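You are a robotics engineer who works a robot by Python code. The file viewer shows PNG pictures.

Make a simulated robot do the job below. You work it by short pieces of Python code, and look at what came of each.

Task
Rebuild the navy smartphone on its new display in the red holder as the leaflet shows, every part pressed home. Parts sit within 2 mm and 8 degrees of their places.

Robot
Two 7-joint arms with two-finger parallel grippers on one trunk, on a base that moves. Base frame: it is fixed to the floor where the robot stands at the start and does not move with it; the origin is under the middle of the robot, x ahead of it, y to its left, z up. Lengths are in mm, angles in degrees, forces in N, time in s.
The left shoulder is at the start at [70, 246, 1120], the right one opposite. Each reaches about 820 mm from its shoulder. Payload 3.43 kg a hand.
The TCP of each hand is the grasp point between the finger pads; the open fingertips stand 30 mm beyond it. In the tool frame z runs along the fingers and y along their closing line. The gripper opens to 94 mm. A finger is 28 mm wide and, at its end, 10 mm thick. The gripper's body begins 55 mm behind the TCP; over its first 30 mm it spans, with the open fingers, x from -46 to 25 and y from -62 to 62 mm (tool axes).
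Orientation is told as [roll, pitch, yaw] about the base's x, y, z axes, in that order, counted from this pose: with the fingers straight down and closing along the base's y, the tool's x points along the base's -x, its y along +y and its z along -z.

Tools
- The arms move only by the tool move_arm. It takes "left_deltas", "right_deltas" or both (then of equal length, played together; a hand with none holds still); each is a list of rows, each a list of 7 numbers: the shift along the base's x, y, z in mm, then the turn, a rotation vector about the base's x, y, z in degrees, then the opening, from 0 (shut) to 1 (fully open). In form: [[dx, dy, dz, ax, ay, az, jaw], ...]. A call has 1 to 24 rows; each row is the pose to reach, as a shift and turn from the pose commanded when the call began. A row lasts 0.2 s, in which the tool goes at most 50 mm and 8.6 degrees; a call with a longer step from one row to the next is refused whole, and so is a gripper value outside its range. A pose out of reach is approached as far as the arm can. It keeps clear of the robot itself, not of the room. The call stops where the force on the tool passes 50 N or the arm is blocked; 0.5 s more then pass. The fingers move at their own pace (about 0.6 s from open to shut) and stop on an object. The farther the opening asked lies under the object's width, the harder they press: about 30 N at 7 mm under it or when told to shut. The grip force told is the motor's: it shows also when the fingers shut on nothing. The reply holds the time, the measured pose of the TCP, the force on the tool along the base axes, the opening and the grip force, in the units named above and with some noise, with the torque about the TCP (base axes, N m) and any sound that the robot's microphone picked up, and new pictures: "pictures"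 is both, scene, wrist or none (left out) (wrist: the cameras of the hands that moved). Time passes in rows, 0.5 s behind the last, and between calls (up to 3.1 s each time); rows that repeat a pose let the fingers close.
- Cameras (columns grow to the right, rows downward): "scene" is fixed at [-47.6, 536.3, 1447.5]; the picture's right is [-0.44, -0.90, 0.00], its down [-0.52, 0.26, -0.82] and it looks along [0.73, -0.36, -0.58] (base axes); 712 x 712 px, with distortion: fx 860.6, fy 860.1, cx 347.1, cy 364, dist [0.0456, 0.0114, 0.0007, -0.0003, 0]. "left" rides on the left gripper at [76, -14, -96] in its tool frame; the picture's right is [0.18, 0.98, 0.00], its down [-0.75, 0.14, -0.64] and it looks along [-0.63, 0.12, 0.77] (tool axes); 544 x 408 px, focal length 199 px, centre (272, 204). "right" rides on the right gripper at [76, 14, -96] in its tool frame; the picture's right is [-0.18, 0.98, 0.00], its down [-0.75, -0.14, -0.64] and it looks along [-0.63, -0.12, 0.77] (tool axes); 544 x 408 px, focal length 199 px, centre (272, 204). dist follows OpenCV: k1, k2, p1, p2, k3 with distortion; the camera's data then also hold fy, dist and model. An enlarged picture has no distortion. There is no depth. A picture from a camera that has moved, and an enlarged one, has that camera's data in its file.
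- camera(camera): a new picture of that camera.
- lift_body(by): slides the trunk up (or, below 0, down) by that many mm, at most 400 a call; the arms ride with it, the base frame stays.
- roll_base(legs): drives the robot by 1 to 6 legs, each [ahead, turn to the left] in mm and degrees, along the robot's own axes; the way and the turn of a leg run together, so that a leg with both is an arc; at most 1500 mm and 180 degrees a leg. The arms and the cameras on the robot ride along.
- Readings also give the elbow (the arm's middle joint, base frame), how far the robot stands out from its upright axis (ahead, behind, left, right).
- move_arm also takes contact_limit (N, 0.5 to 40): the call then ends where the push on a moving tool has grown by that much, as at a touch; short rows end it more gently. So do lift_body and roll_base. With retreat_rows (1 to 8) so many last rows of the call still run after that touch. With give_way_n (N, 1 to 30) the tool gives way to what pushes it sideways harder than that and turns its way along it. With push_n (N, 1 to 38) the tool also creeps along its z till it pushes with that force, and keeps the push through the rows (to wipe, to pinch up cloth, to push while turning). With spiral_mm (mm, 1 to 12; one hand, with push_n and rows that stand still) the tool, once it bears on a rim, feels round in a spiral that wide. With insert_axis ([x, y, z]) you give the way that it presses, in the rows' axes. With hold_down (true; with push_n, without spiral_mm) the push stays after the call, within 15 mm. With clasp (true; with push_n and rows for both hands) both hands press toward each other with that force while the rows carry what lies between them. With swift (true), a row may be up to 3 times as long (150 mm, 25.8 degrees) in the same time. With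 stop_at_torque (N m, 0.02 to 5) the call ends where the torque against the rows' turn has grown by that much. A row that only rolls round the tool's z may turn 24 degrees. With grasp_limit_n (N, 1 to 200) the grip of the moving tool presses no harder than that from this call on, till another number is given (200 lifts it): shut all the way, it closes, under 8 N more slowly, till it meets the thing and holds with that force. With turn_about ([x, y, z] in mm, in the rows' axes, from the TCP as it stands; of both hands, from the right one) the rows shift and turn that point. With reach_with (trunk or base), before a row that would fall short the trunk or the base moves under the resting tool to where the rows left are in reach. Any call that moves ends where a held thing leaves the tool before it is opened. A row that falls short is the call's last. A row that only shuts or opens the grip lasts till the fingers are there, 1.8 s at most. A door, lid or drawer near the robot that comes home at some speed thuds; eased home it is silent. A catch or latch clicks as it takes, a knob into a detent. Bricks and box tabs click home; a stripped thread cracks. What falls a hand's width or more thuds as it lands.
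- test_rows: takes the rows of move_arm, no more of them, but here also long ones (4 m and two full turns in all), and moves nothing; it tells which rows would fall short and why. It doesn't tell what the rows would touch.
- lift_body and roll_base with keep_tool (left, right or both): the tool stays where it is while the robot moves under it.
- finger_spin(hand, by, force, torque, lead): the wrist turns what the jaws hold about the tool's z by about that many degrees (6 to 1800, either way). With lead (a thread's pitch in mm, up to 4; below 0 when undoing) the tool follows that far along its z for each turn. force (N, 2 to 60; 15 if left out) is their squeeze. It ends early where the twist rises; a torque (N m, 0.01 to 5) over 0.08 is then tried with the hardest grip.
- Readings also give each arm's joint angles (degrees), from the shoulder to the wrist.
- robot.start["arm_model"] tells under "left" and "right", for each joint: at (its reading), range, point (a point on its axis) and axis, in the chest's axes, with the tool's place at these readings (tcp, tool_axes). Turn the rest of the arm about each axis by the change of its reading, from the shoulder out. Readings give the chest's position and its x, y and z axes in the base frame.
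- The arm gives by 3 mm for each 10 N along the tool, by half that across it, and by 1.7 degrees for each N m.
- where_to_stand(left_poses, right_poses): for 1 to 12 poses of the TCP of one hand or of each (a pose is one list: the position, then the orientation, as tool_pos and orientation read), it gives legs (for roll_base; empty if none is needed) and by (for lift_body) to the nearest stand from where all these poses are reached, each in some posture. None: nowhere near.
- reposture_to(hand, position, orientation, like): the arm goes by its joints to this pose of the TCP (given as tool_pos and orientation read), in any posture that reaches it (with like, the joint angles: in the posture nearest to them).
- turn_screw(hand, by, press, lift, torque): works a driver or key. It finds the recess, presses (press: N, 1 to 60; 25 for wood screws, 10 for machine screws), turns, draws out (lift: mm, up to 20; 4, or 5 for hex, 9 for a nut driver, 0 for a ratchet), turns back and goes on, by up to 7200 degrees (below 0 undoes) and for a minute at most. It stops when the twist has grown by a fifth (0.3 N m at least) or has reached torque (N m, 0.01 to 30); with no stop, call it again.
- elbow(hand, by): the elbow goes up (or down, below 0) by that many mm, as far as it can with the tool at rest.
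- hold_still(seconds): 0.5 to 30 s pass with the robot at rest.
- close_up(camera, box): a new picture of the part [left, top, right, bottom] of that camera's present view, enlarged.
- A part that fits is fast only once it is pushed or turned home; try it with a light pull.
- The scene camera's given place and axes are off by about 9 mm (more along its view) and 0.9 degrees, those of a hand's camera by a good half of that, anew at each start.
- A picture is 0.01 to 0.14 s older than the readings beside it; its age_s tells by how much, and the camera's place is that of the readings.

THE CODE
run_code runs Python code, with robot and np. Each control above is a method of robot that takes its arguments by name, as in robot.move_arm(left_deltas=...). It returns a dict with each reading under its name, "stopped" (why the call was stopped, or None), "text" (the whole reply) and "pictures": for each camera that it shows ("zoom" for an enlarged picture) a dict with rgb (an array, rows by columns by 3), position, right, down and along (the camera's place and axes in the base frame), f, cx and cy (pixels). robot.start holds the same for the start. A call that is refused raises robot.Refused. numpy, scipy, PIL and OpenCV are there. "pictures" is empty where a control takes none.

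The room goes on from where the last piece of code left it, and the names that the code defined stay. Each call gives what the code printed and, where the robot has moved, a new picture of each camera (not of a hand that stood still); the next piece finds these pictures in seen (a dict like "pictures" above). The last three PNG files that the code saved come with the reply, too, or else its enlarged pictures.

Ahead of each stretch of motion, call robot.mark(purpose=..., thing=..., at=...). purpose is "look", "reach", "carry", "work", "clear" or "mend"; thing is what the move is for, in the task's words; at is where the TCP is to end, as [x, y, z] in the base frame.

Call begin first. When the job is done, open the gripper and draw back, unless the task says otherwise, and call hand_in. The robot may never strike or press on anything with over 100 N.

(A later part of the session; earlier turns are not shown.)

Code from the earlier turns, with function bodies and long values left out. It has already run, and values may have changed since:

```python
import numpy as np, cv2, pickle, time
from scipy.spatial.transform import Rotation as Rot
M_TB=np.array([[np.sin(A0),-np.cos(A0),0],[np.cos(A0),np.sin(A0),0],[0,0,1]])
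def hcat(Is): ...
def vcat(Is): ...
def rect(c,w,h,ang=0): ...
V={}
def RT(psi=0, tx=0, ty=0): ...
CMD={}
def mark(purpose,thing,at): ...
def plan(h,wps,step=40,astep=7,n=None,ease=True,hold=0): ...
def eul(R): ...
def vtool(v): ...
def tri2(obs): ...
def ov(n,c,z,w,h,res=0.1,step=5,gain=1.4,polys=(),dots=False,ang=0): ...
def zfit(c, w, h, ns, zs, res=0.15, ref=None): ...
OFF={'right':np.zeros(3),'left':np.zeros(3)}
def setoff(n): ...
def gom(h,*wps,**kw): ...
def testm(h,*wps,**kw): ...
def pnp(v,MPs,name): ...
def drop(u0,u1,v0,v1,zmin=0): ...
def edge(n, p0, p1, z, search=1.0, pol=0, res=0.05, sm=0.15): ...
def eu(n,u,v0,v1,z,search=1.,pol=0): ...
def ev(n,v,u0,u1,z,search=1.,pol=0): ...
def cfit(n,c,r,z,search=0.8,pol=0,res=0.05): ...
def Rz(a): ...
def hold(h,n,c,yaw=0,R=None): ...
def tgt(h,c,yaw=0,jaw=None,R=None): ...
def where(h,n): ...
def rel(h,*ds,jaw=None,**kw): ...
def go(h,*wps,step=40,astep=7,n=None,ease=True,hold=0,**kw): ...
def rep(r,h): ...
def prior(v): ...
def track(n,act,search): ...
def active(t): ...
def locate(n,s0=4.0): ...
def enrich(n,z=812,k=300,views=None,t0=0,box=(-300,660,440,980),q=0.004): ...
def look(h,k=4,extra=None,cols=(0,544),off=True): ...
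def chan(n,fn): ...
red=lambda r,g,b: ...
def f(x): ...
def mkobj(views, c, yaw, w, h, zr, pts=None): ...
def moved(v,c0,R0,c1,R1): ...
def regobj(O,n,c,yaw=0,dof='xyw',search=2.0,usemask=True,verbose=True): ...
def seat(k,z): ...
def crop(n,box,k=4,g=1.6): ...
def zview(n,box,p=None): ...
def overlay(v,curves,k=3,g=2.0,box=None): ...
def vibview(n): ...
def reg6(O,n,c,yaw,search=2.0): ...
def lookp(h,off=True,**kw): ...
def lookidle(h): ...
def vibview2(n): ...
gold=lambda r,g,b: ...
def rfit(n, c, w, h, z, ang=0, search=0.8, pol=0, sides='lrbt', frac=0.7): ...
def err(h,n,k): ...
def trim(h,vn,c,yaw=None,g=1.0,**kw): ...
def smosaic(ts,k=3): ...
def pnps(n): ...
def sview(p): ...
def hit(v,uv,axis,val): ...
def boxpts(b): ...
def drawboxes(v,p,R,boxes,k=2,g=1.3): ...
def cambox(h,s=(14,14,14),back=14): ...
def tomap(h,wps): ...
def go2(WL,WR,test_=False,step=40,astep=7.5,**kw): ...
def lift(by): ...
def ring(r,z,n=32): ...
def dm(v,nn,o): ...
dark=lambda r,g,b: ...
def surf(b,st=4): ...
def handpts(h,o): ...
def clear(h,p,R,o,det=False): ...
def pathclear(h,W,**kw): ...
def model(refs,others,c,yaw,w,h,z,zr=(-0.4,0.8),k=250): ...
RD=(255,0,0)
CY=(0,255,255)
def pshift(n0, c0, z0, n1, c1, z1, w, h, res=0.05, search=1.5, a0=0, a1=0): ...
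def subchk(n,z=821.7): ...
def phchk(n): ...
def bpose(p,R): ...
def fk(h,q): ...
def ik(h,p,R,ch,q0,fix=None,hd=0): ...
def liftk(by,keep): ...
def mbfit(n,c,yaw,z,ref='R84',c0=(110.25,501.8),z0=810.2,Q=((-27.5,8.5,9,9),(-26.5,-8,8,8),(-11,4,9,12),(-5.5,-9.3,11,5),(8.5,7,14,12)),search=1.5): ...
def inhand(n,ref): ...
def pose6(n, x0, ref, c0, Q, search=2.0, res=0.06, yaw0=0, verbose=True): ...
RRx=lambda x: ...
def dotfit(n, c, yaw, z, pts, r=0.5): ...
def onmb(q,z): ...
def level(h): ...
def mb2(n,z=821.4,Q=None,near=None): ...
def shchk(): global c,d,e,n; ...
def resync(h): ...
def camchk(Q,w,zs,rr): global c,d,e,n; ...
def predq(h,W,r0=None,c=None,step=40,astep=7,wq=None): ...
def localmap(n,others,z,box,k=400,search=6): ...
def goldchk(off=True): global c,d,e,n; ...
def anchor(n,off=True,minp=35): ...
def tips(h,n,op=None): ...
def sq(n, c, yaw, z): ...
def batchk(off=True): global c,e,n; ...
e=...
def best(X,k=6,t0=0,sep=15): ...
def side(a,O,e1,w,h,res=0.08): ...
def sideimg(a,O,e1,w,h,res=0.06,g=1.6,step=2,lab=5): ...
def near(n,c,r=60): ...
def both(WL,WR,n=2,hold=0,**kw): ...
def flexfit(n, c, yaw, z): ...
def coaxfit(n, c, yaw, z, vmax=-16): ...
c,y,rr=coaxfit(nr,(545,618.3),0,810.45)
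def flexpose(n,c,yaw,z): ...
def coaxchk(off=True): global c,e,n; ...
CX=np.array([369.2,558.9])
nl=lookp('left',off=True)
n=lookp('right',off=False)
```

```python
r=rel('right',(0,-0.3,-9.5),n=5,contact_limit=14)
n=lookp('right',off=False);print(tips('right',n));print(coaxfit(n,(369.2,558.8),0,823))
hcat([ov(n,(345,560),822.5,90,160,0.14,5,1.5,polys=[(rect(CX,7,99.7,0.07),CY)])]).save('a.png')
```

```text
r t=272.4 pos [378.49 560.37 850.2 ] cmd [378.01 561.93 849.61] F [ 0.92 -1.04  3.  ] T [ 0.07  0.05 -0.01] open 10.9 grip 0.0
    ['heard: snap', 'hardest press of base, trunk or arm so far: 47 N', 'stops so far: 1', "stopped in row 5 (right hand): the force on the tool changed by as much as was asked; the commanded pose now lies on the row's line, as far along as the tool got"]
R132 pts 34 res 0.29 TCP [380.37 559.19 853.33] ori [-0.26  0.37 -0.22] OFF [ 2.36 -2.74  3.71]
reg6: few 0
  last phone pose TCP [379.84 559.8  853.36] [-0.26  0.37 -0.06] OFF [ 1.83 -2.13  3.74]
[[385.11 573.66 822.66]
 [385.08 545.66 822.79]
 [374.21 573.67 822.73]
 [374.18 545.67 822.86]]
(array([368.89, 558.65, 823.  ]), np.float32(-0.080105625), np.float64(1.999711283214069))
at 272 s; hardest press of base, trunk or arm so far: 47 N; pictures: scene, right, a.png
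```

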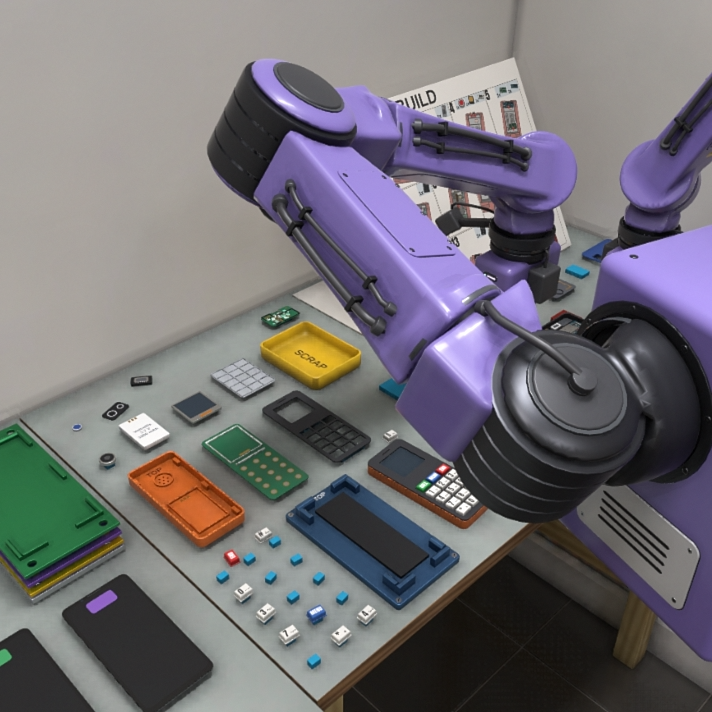

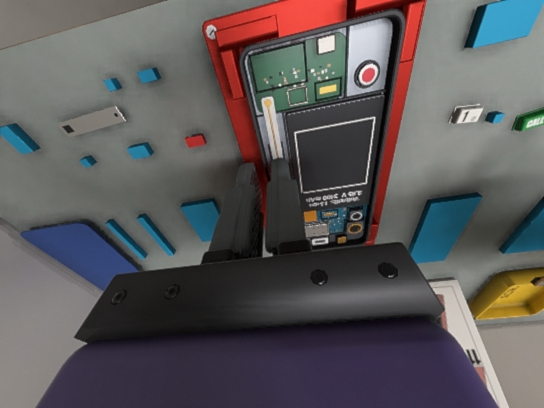

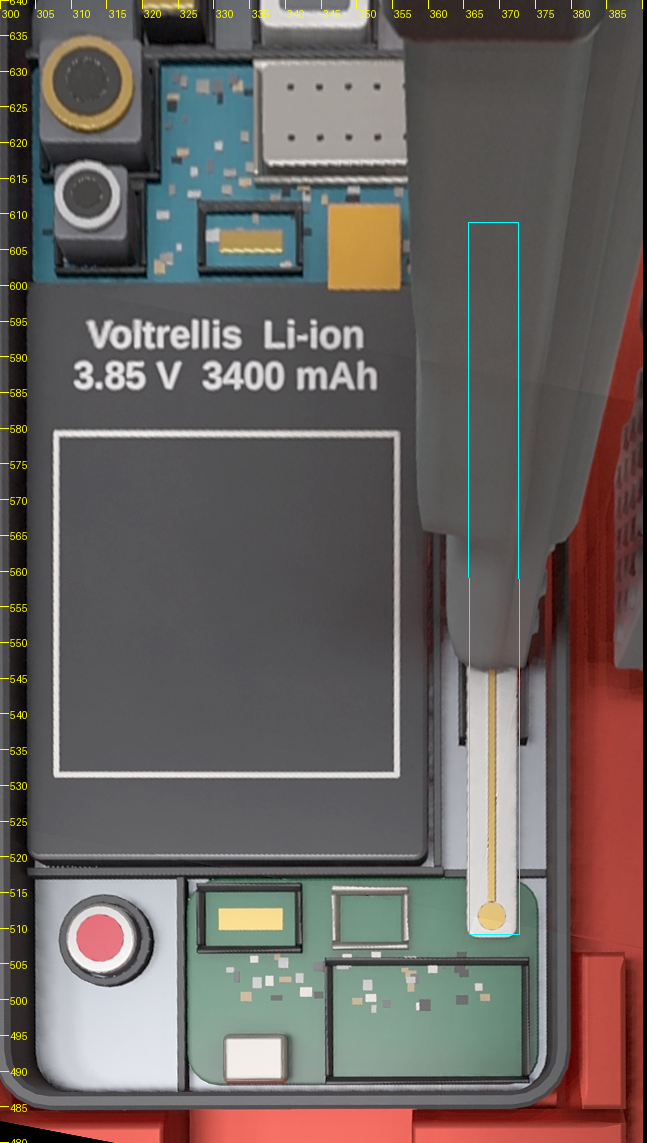

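```python
for a in('R132','R131','R122','R121'):
    print(a,V[a]['o'].round(0))
    for q in((335,607),(334.9,511.5)):
        print('   pad',rfit(a,q,9,3,821.7,0,0.8,pol=1).round(2))
vcat([hcat([ov(a,q,822.5,22,16,0.04,2,1.8) for a in('R132','R122','L43')]) for q in((335,607),(334.9,511.5))]+[hcat([ov(a,(-56.9,910.4),804.9,22,16,0.04,2,1.8) for a in('L38','L41','L4')])]).save('a.png')
print(seat('sub',0))
```

```text
R132 [362. 485. 946.]
   pad [334.84 607.1    8.94   3.28   0.87]
   pad [334.91 511.5    9.     3.04   0.14]
R131 [362. 485. 949.]
   pad [334.62 607.09   9.49   3.3   -0.1 ]
   pad [334.9  511.45   9.01   3.05   0.22]
R122 [407. 542. 948.]
   pad [334.7  607.01   8.7    2.86   0.21]
   pad [334.39 511.36   9.06   3.08   0.1 ]
R121 [409. 541. 953.]
   pad [335.01 606.94   8.7    2.82   0.14]
   pad [334.83 511.45   9.06   3.06   0.27]
[351.1  501.91   0.  ]
at 272 s; hardest press of base, trunk or arm so far: 47 N; pictures: a.png
```

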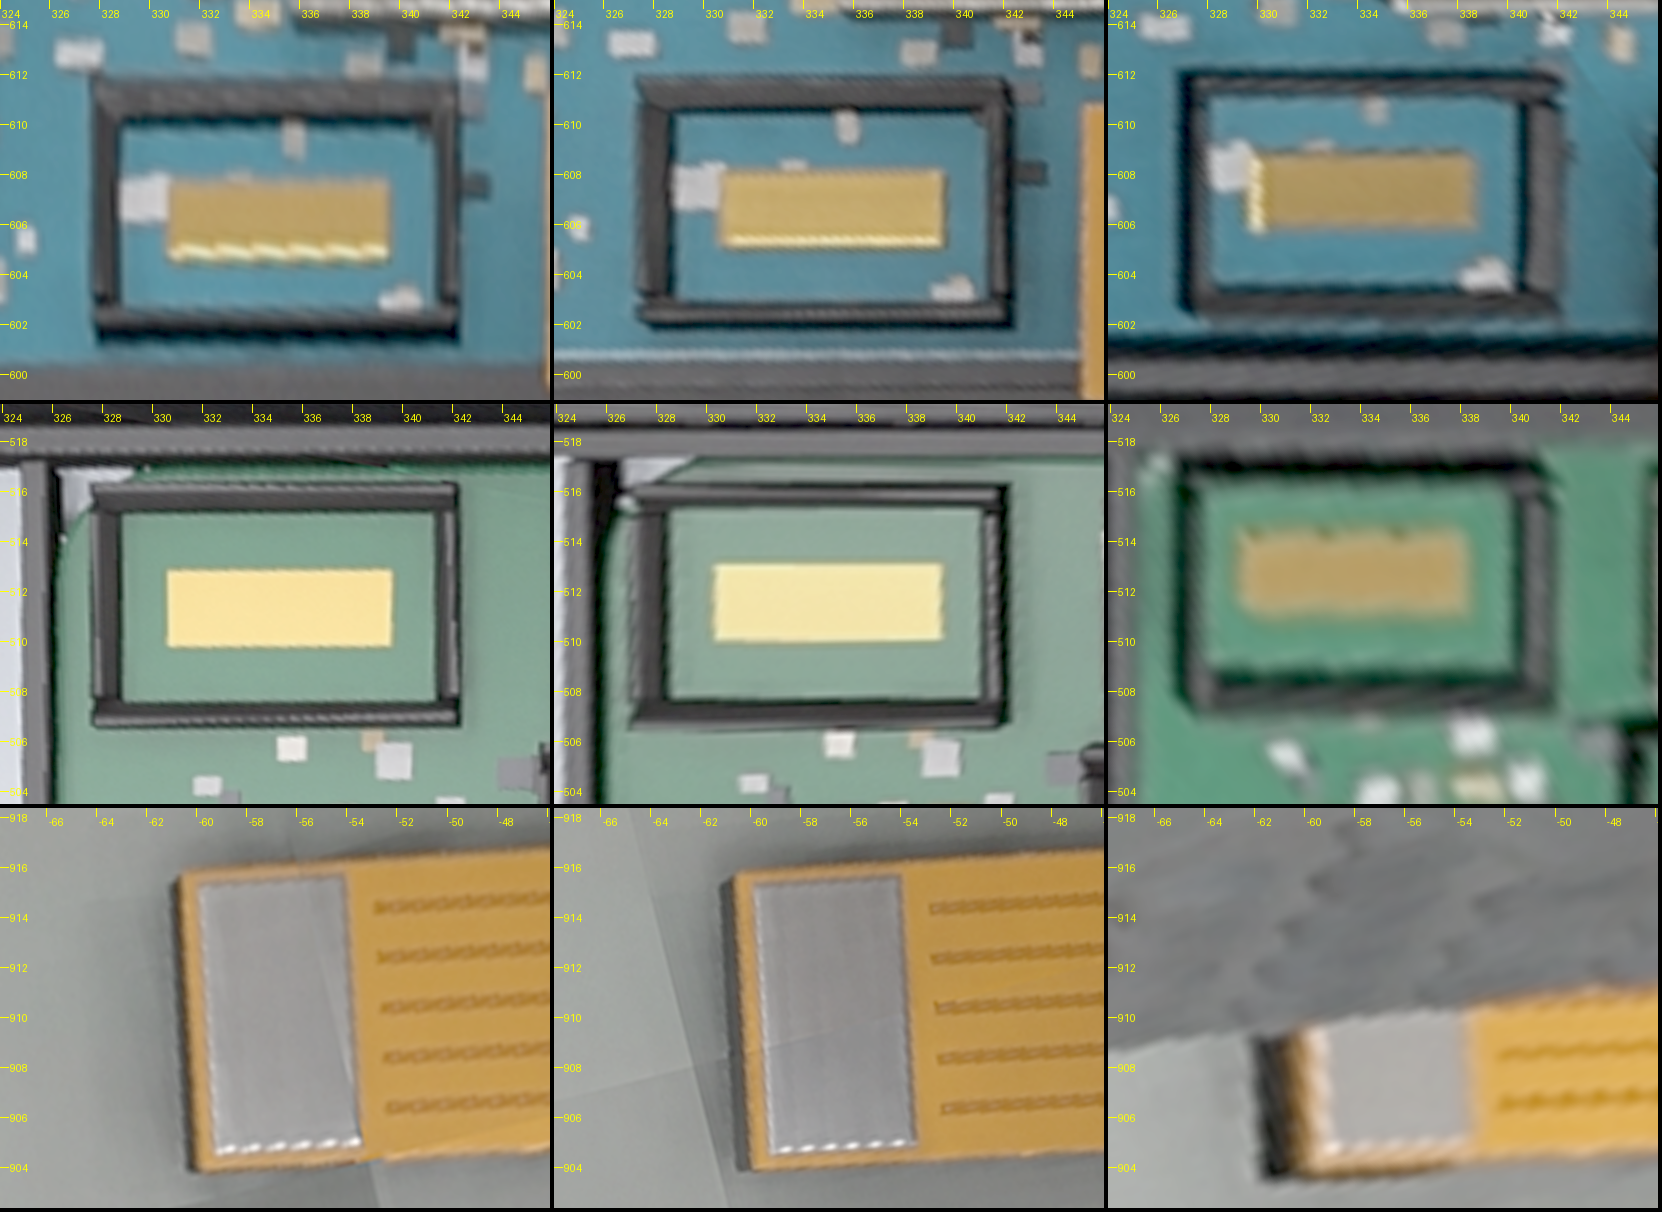

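```python
FX=np.array([334.85,559.22])
OFF['right']=np.array([1.6,-3,3.8])
WR=[((380.2,559.6,868),RT(0),11),((420,555,888),RT(0),16),((475,548,885),RT(0),20)]
t=tgt('left',np.r_[FX,832.5],-90.0+0.0)
print(t[0],eul(t[1]))
WL=[((215,598,897),RT(-180),0),((300,566,885),RT(-180),0),(t[0]+[-3,0.5,8],t[1],0),(t[0],t[1],0)]
go2(WL,WR,test_=True,step=25)
a,_=plan('left',tomap('left',WL),n=8);b,_=plan('right',tomap('right',WR),n=8)
print([round(float(np.linalg.norm((CMD['left']['p']+M_TB@np.array(x[:3])-CMD['right']['p']-M_TB@np.array(y[:3]))[:2]))) for x,y in zip(a,b)])
```

```text
[335.07 559.38 861.85] [  -0.02   -0.18 -179.98]
8 every row is in reach
[179, 164, 157, 152, 145, 139, 133, 140]
at 272 s; hardest press of base, trunk or arm so far: 47 N; pictures: scene
```

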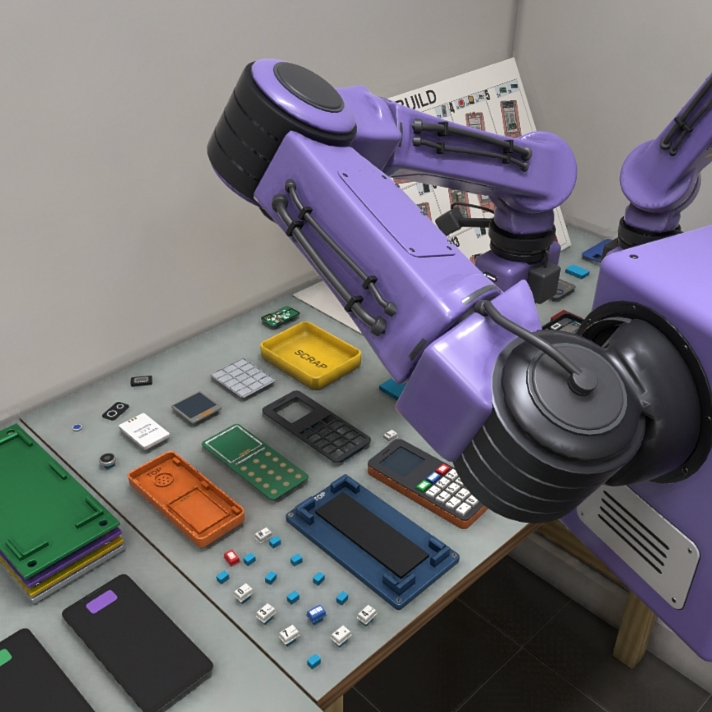

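```python
WR=[((380.2,559.6,871),RT(0),11),((425,555,888),RT(0),16),((482,548,885),RT(0),20)]
mark('carry','flex cable',(335,559.3,855))
r=go2(WL,WR,step=25)
nr=lookp('right')
def flexchk(off=True):
    global n,c,e
    n=lookp('left',off=off);c,e=where('left',n);print('held',c,e,'ERR',c[:2]-FX)
    w=V[n];x=c[:2]+Rz(e[2]+90)[:2,:2]@[0,48.2];zz=c[2]+(Rot.from_euler('xyz',e,degrees=True).as_matrix()@[-48.2,0,0])[2]
    f_=rfit(n,x+[0,-0.2],12,7,zz,e[2]+90,0.7,sides='lrt',frac=0.6);print('far end seen',f_,'end v',f_[1]+3.5,'z',zz);print(tips('left',n))
    hcat([ov(n,(335,560),c[2],36,116,0.11,5,1.5,polys=[(rect(c[:2],103.2,12,e[2]),RD)]),ov(n,(335,560),822.5,36,116,0.11,5,1.5,polys=[(rect((334.85,607),13.1,8.1,0),CY),(rect((334.85,511.45),13.1,8.1,0),CY)]),ov(n,(335,606),822.5,24,30,0.04,2,1.5,polys=[(rect((334.85,607),13.1,8.1,0),CY)])]).save('a.png')
flexchk();mb2(n)
```

```text
l t=274.7 pos [331.15 559.66 859.8 ] cmd [334.26 563.1  857.74] F [-0.84 -1.3  -0.6 ] T [-0.01  0.    0.02] open 11.5 grip 12.0
    ['hardest press of base, trunk or arm so far: 47 N', 'stops so far: 1']
r t=274.7 pos [479.3  548.96 882.8 ] cmd [480.4 551.  881.2] F [-0.7   0.75  0.9 ] T [-0.01 -0.01  0.01] open 20.0 grip 0.0
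    ['hardest press of base, trunk or arm so far: 47 N', 'stops so far: 1']
R133 pts 21 res 0.22 TCP [481.97 547.31 884.84] ori [ 0.48  0.06 -0.18] OFF [ 1.57 -3.69  3.64]
reg6: few 0
  last phone pose TCP [481.47 548.2  884.87] [ 0.48  0.06 -0.02] OFF [ 1.07 -2.8   3.67]
L44 pts 98 res 0.32 TCP [335.47 558.69 861.33] ori [  0.08   0.08 179.74] OFF [ 1.21 -4.41  3.59]
reg6: few 0
  last phone pose TCP [334.94 559.18 861.36] [  0.08   0.08 179.9 ] OFF [ 0.68 -3.92  3.62]
held [334.86 558.97 832.01] [  0.26  -0.1  -90.12] ERR [ 0.01 -0.25]
far end seen [335.33 607.14  11.5    7.    -0.09] end v 610.64489343045 z 831.928144587157
[[329.21 545.15 830.77]
 [329.26 573.15 830.73]
 [340.71 545.13 830.79]
 [340.76 573.13 830.75]]
L44 7 board offset [-0.27 -0.12] spread [0.05 0.06]
at 275 s; hardest press of base, trunk or arm so far: 47 N; pictures: scene, right, left, a.png
```

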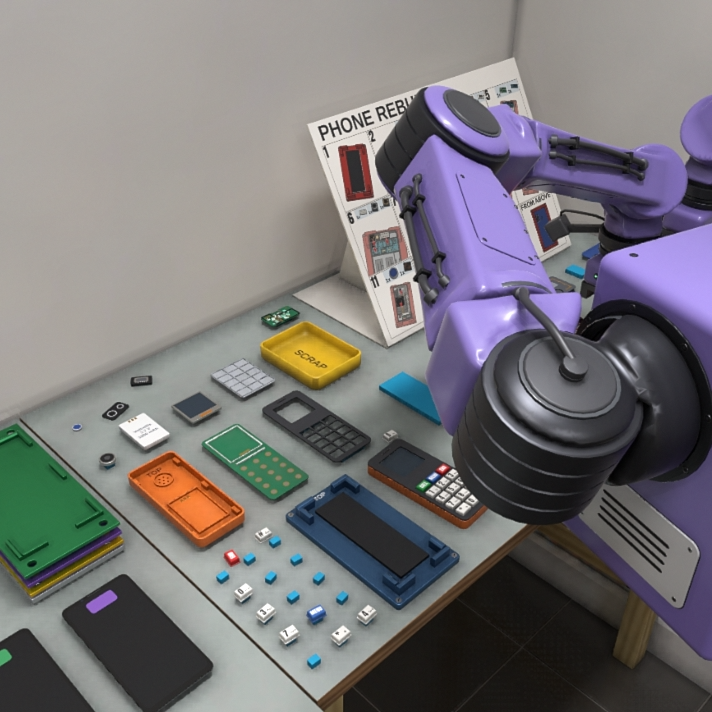

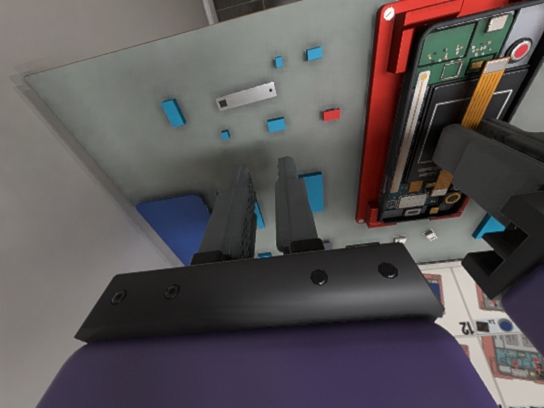

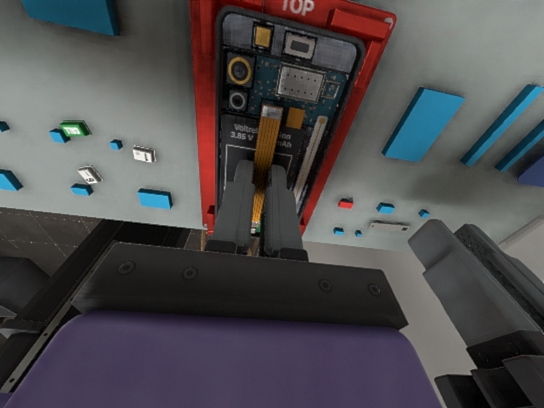

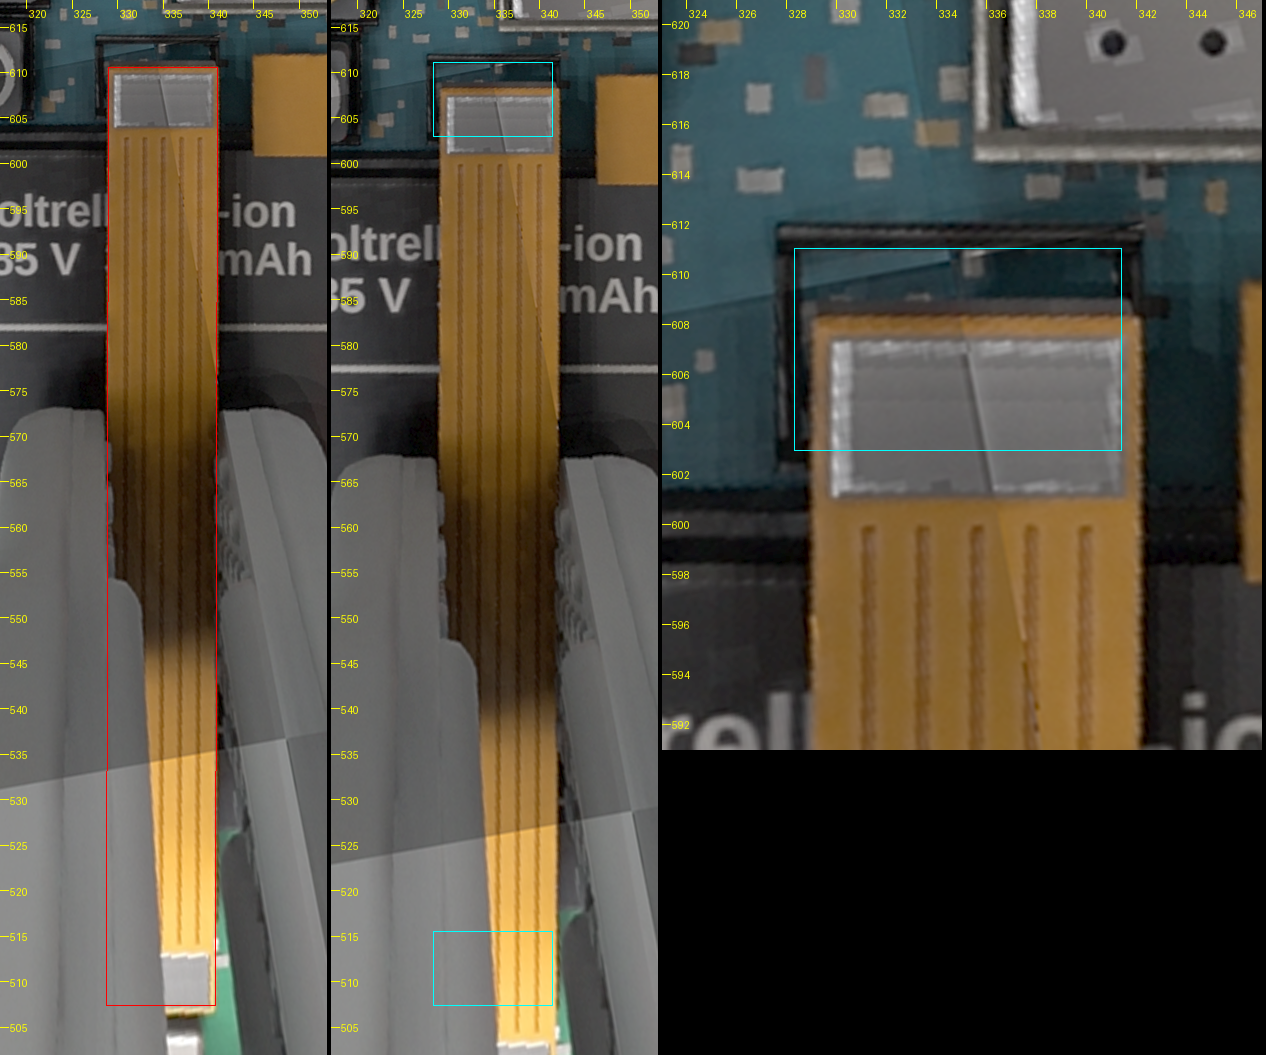

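```python
vcat([hcat([ov(a,q,832.4,24,16,0.04,2,1.5) for a in('L44','R133')]) for q in((335,607),(334.9,511))]+[hcat([ov(a,q,822.5,24,16,0.04,2,1.5) for a in('R133',) for q in ((335,607),(334.9,511.45))])]).save('a.png')
print(V['L44']['o'],V['R133']['o']);mb2('R133')
```

```text
[326.74 641.82 957.03] [463.18 471.83 976.45]
R133 2 board offset [-1.    0.71] spread [0.01 0.16]
at 275 s; hardest press of base, trunk or arm so far: 47 N; pictures: a.png
```

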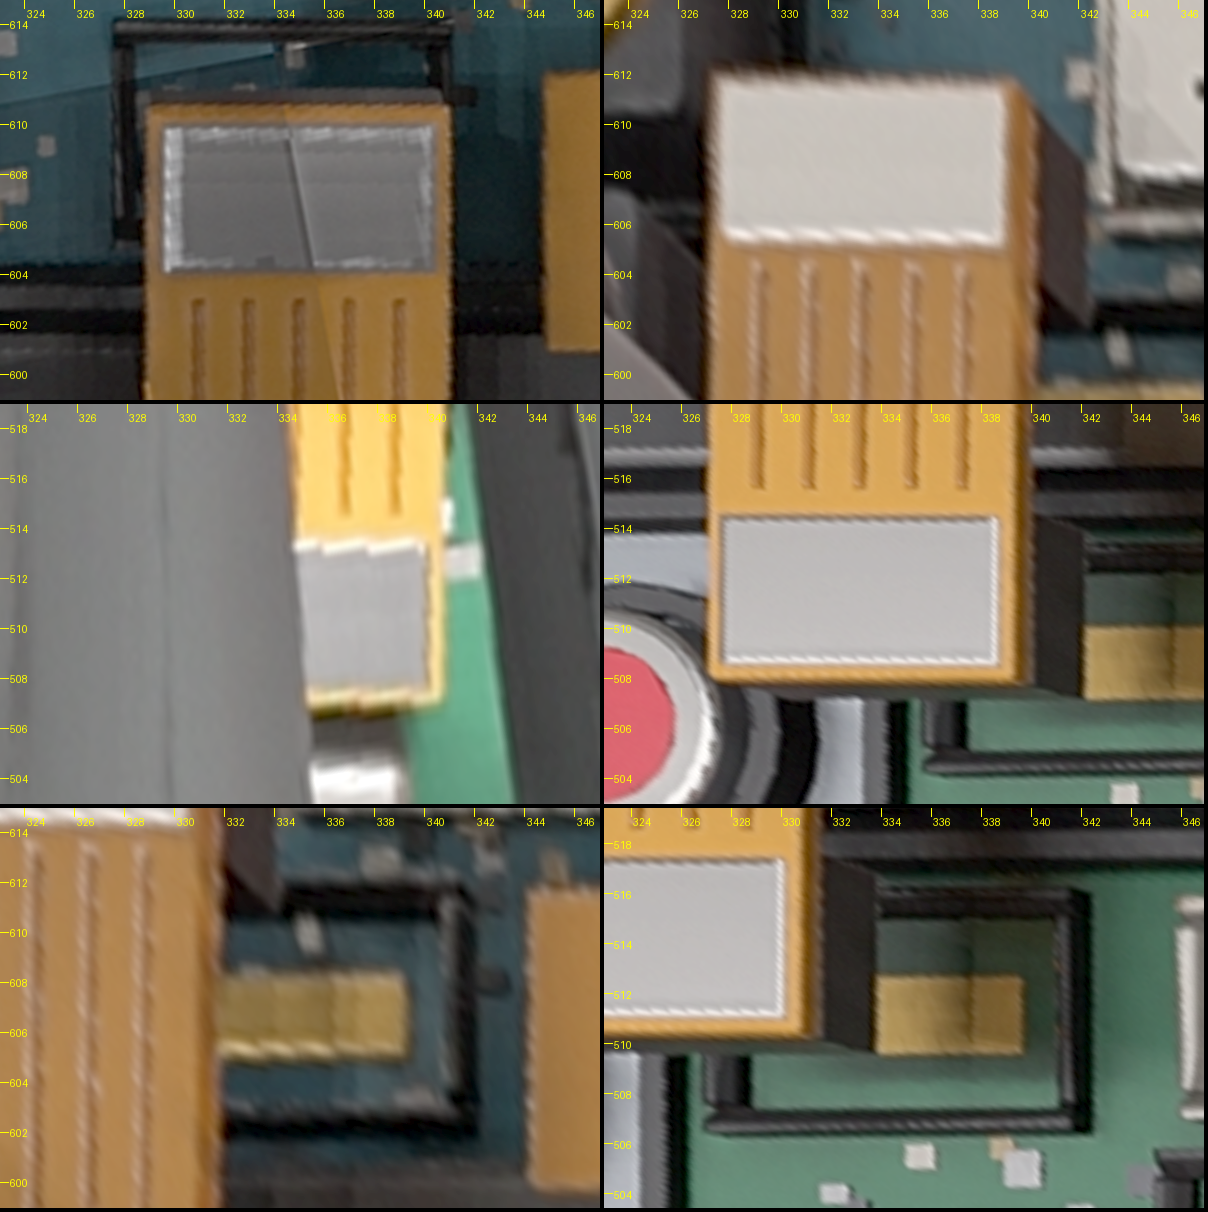

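```python
hold('left','L44',(334.65,559.29,833.0),-90.36)
r=trim('left','L44',np.r_[FX,827.2],-90.0,n=3,contact_limit=3)
flexchk(False);mb2(n);nr=lookp('right',off=False)
vcat([hcat([ov(a,q,c[2]+0.25,24,16,0.04,2,1.5) for a in(n,nr)]) for q in((335,607),(334.9,511))]).save('b.png')
```

```text
in hand [ 0.15 -0.33 28.36]
l t=275.7 pos [334.41 559.65 853.5 ] cmd [334.46 563.03 851.94] F [ 0.01 -1.26 -0.3 ] T [0.03 0.02 0.01] open 11.5 grip 11.4
    ['hardest press of base, trunk or arm so far: 47 N', 'stops so far: 1']
L45 pts 99 res 0.34 TCP [336.46 558.89 856.08] ori [  -0.25   -0.23 -179.68] OFF [ 2.   -4.14  4.15]
reg6: few 0
  last phone pose TCP [335.93 559.38 856.11] [  -0.25   -0.23 -179.52] OFF [ 1.47 -3.65  4.18]
held [335.48 559.65 827.76] [ -0.32   0.33 -89.79] ERR [0.63 0.43]
far end seen [335.6  607.74  11.39   7.     0.56] end v 611.2366032729847 z 828.0333140235597
[[330.17 545.47 825.48]
 [329.94 573.46 825.6 ]
 [341.67 545.56 825.43]
 [341.44 573.56 825.55]]
L45 7 board offset [-0.25 -0.13] spread [0.04 0.07]
R134 pts 22 res 0.21 TCP [482.37 547.27 884.7 ] ori [ 0.57  0.05 -0.2 ] OFF [ 1.97 -3.73  3.5 ]
reg6: few 0
  last phone pose TCP [481.87 548.17 884.73] [ 0.57  0.05 -0.04] OFF [ 1.47 -2.83  3.53]
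at 276 s; hardest press of base, trunk or arm so far: 47 N; pictures: scene, left, a.png, b.png
```

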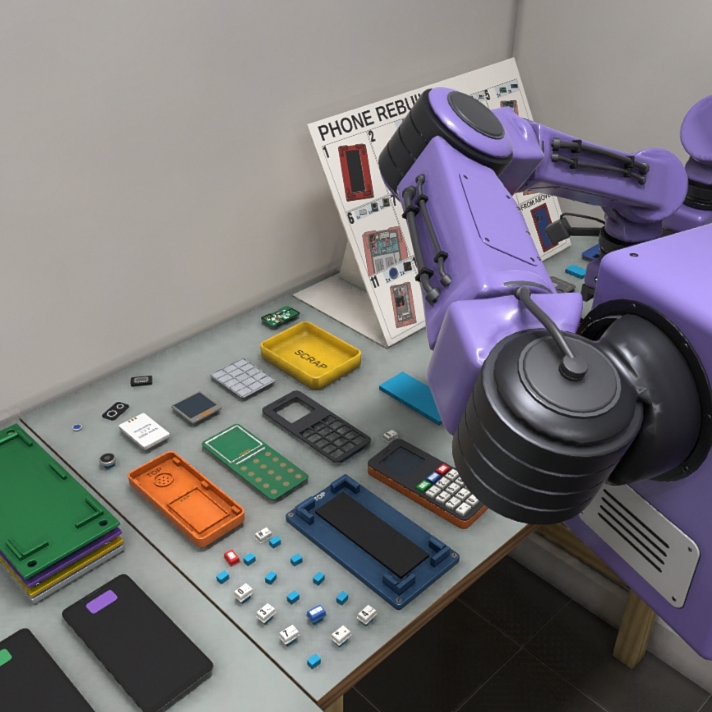

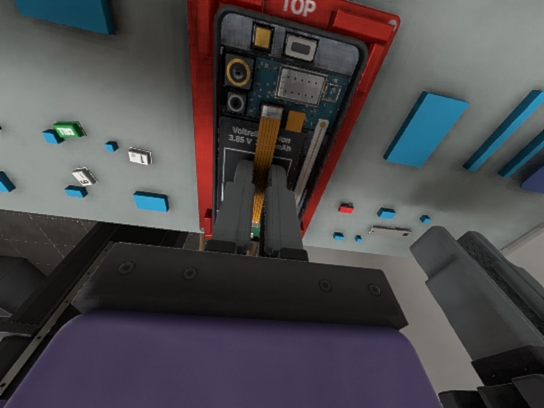

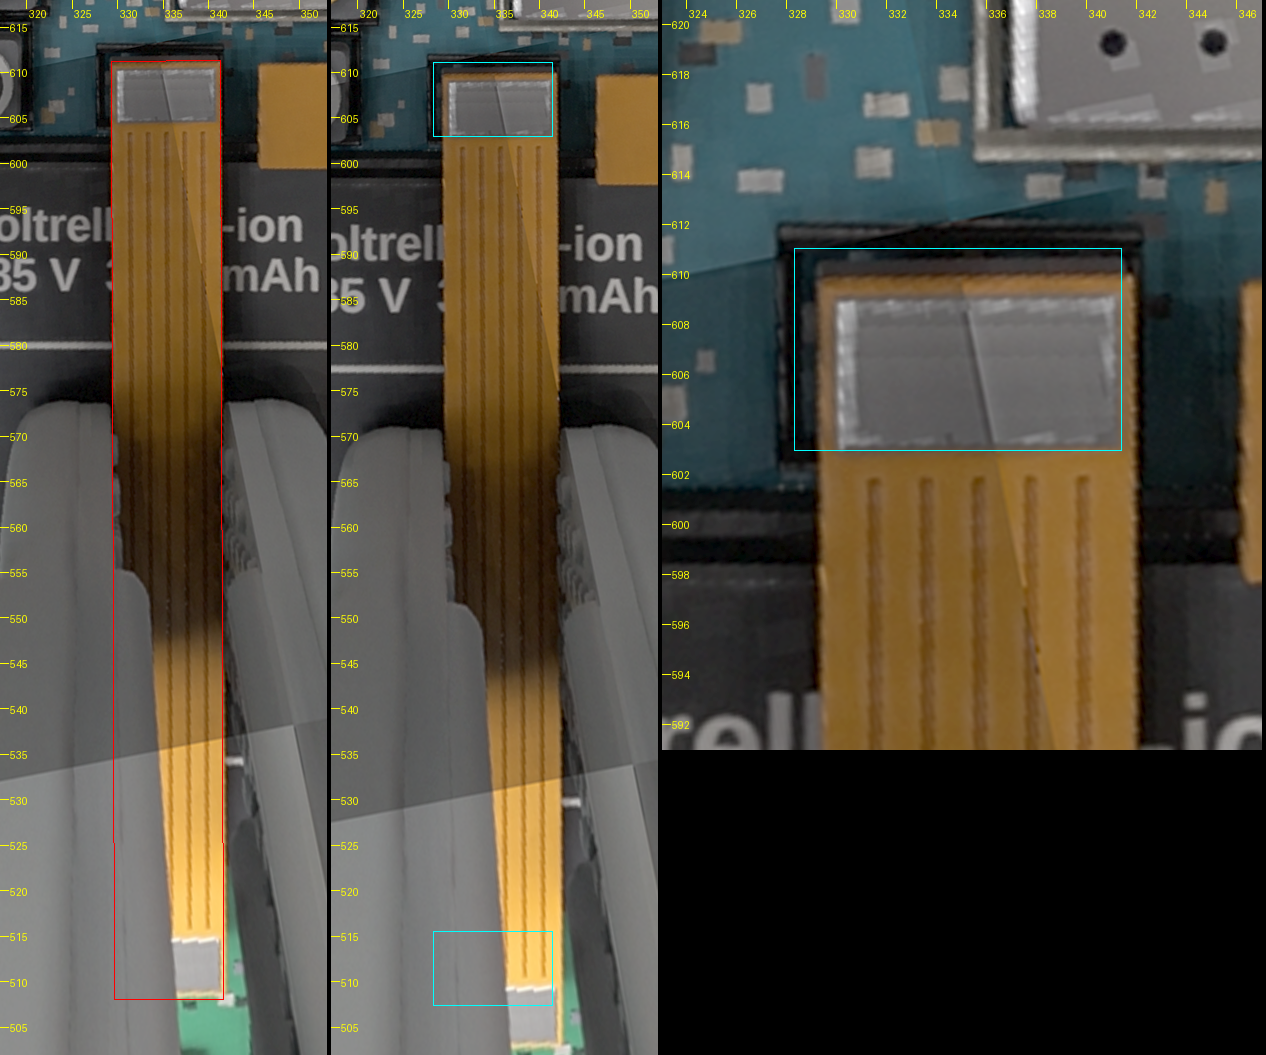

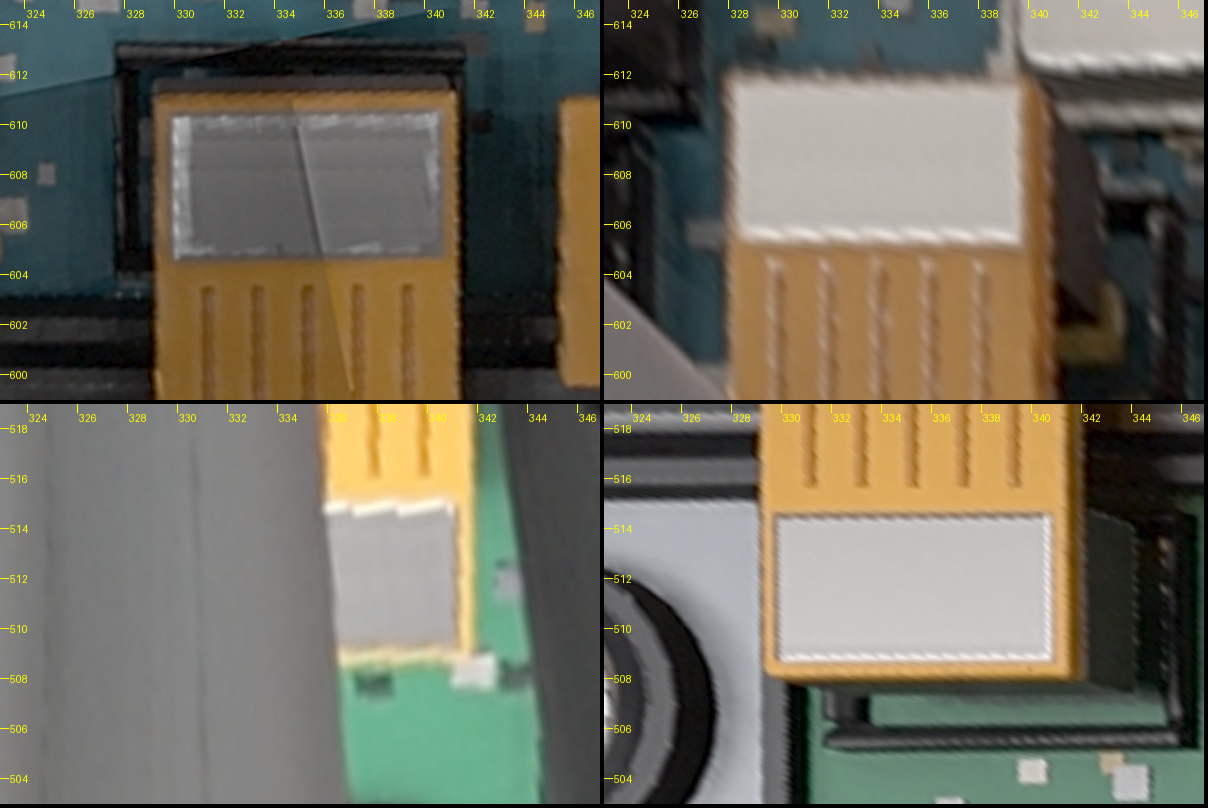

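```python
r=go('left',(CMD['left']['p']+[-0.5,-0.4,-0.8],Rz(-0.1)@CMD['left']['R']),n=1)
flexchk(False);mb2(n)
```

```text
l t=276.1 pos [331.82 559.44 852.6 ] cmd [333.96 562.63 851.14] F [ 0.92 -0.09  0.1 ] T [-0.01  0.   -0.02] open 11.5 grip 11.5
    ['hardest press of base, trunk or arm so far: 47 N', 'stops so far: 1']
L46 pts 94 res 0.37 TCP [335.33 558.69 854.86] ori [  -0.24   -0.23 -179.74] OFF [ 1.37 -3.94  3.72]
reg6: few 0
  last phone pose TCP [334.8  559.17 854.89] [  -0.24   -0.23 -179.58] OFF [ 0.84 -3.46  3.75]
held [334.35 559.44 826.53] [ -0.31   0.31 -89.84] ERR [-0.5   0.22]
far end seen [334.52 607.5   11.39   7.     0.51] end v 611.0036326055764 z 826.7958144846788
[[329.03 545.26 824.26]
 [328.83 573.26 824.37]
 [340.53 545.34 824.21]
 [340.32 573.34 824.32]]
L46 7 board offset [-0.2 -0.1] spread [0.05 0.05]
at 276 s; hardest press of base, trunk or arm so far: 47 N; pictures: scene, a.png
```

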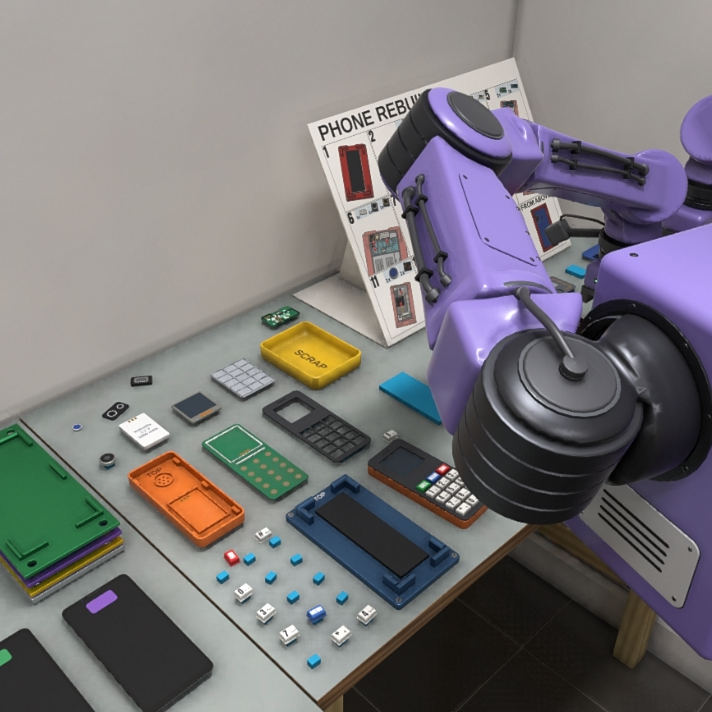

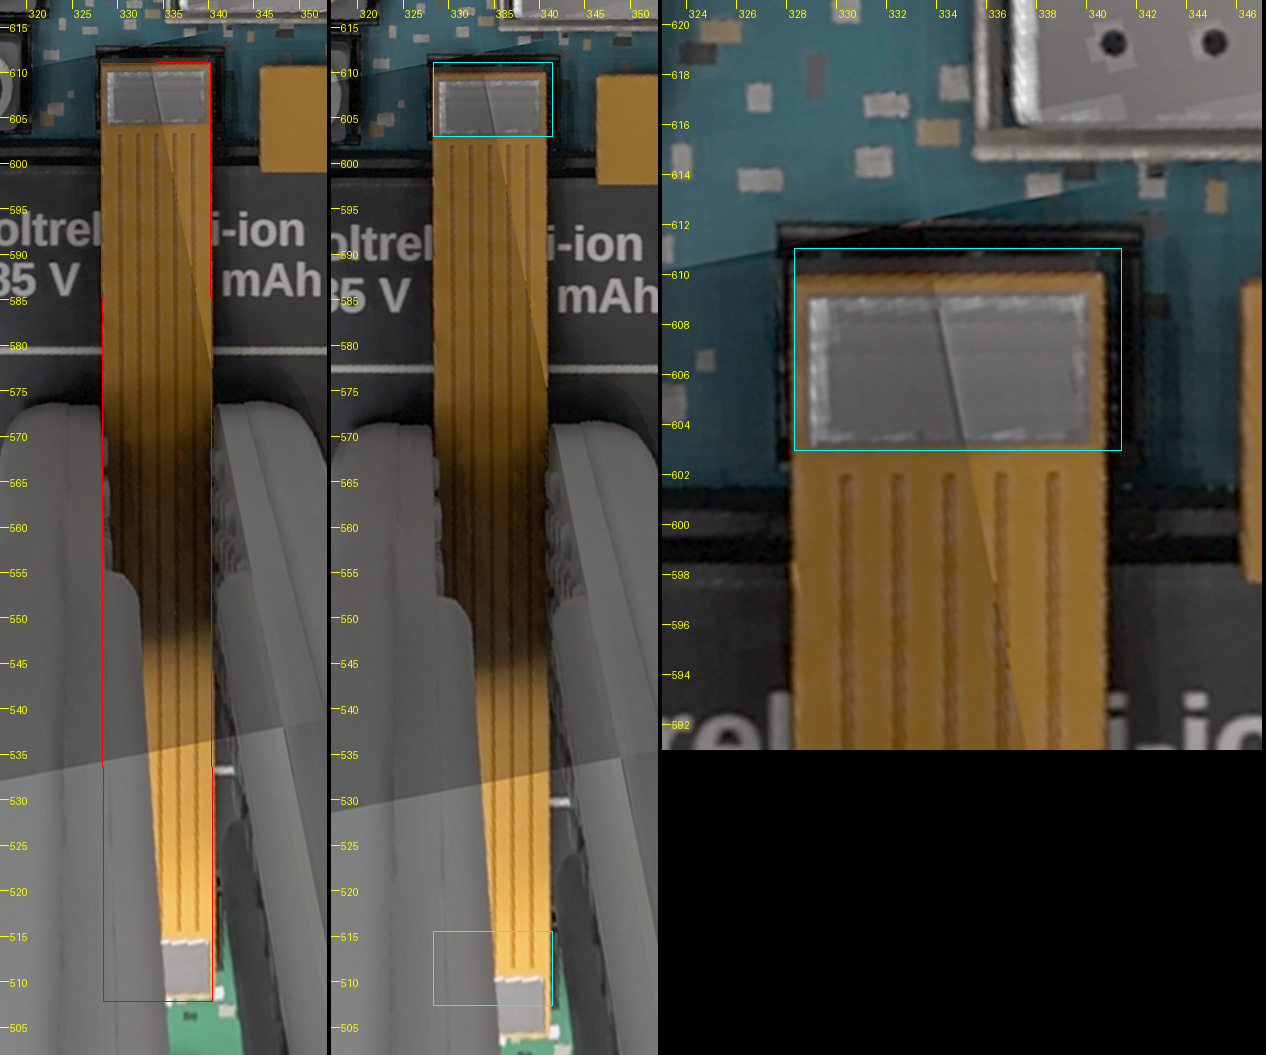

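```python
r=rel('left',(0.2,-0.2,0.05),n=1)
flexchk(False);mb2(n)
```

```text
l t=276.3 pos [331.69 559.38 852.6 ] cmd [334.16 562.43 851.19] F [ 0.16 -0.47  0.9 ] T [ 0.01  0.01 -0.01] open 11.5 grip 11.7
    ['hardest press of base, trunk or arm so far: 47 N', 'stops so far: 1']
L47 pts 92 res 0.38 TCP [335.27 558.72 854.89] ori [  -0.23   -0.23 -179.74] OFF [ 1.11 -3.71  3.7 ]
reg6: few 0
  last phone pose TCP [334.74 559.21 854.92] [  -0.23   -0.23 -179.58] OFF [ 0.58 -3.22  3.73]
held [334.29 559.47 826.56] [ -0.31   0.31 -89.84] ERR [-0.56  0.25]
far end seen [334.46 607.54  11.39   7.     0.46] end v 611.0405905031597 z 826.8187234872859
[[328.97 545.29 824.28]
 [328.76 573.29 824.4 ]
 [340.46 545.37 824.24]
 [340.26 573.37 824.35]]
L47 7 board offset [-0.23 -0.08] spread [0.05 0.05]
at 276 s; hardest press of base, trunk or arm so far: 47 N; pictures: scene, a.png
```

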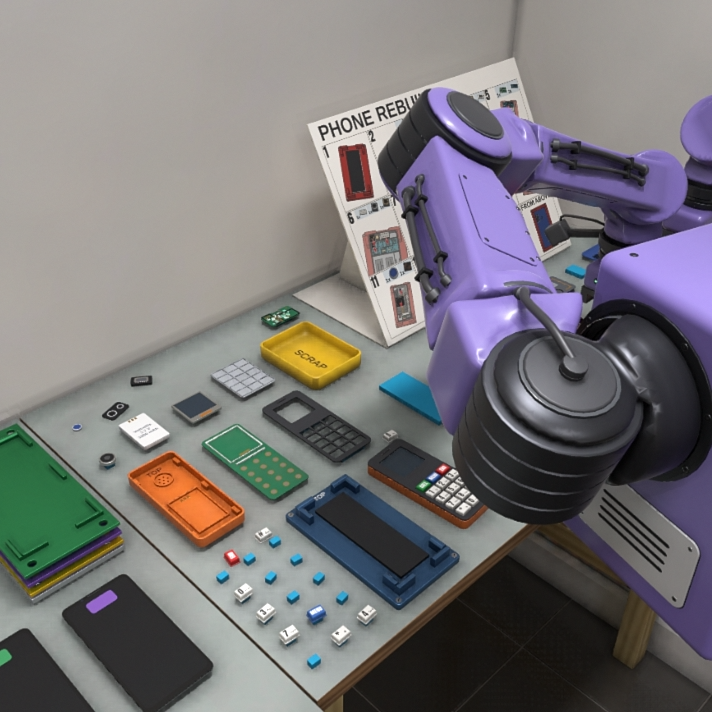

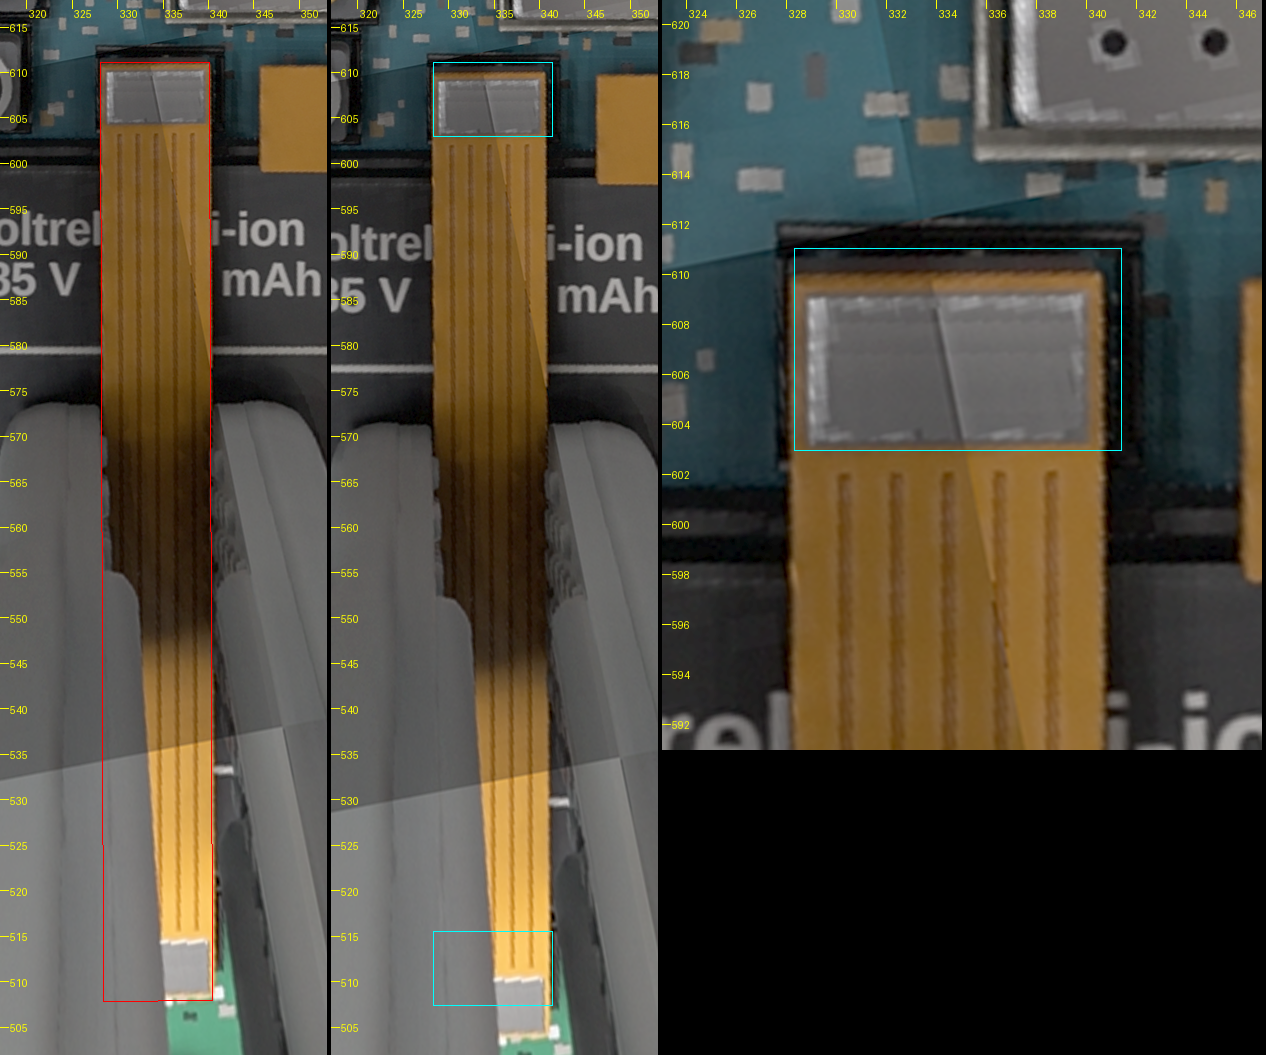

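```python
r=rel('left',(0.4,-0.1,0.15),n=1)
flexchk(False);mb2(n)
```

```text
l t=276.9 pos [333.4  559.46 852.5 ] cmd [334.56 562.33 851.34] F [ 0.95  0.01 -0.4 ] T [0.03 0.03 0.02] open 11.5 grip 11.5
    ['hardest press of base, trunk or arm so far: 47 N', 'stops so far: 1']
L48 pts 92 res 0.39 TCP [336.03 558.43 854.88] ori [  -0.25   -0.23 -179.72] OFF [ 1.47 -3.9   3.54]
reg6: few 0
  last phone pose TCP [335.5  558.92 854.91] [  -0.25   -0.23 -179.56] OFF [ 0.94 -3.41  3.57]
held [335.05 559.19 826.55] [ -0.31   0.33 -89.82] ERR [ 0.2  -0.03]
far end seen [335.2  607.25  11.42   7.     0.63] end v 610.7543958366997 z 826.8281896794441
[[329.73 545.01 824.27]
 [329.52 573.01 824.39]
 [341.23 545.1  824.22]
 [341.02 573.1  824.35]]
L48 7 board offset [-0.25 -0.08] spread [0.04 0.05]
at 277 s; hardest press of base, trunk or arm so far: 47 N; pictures: scene, a.png
```

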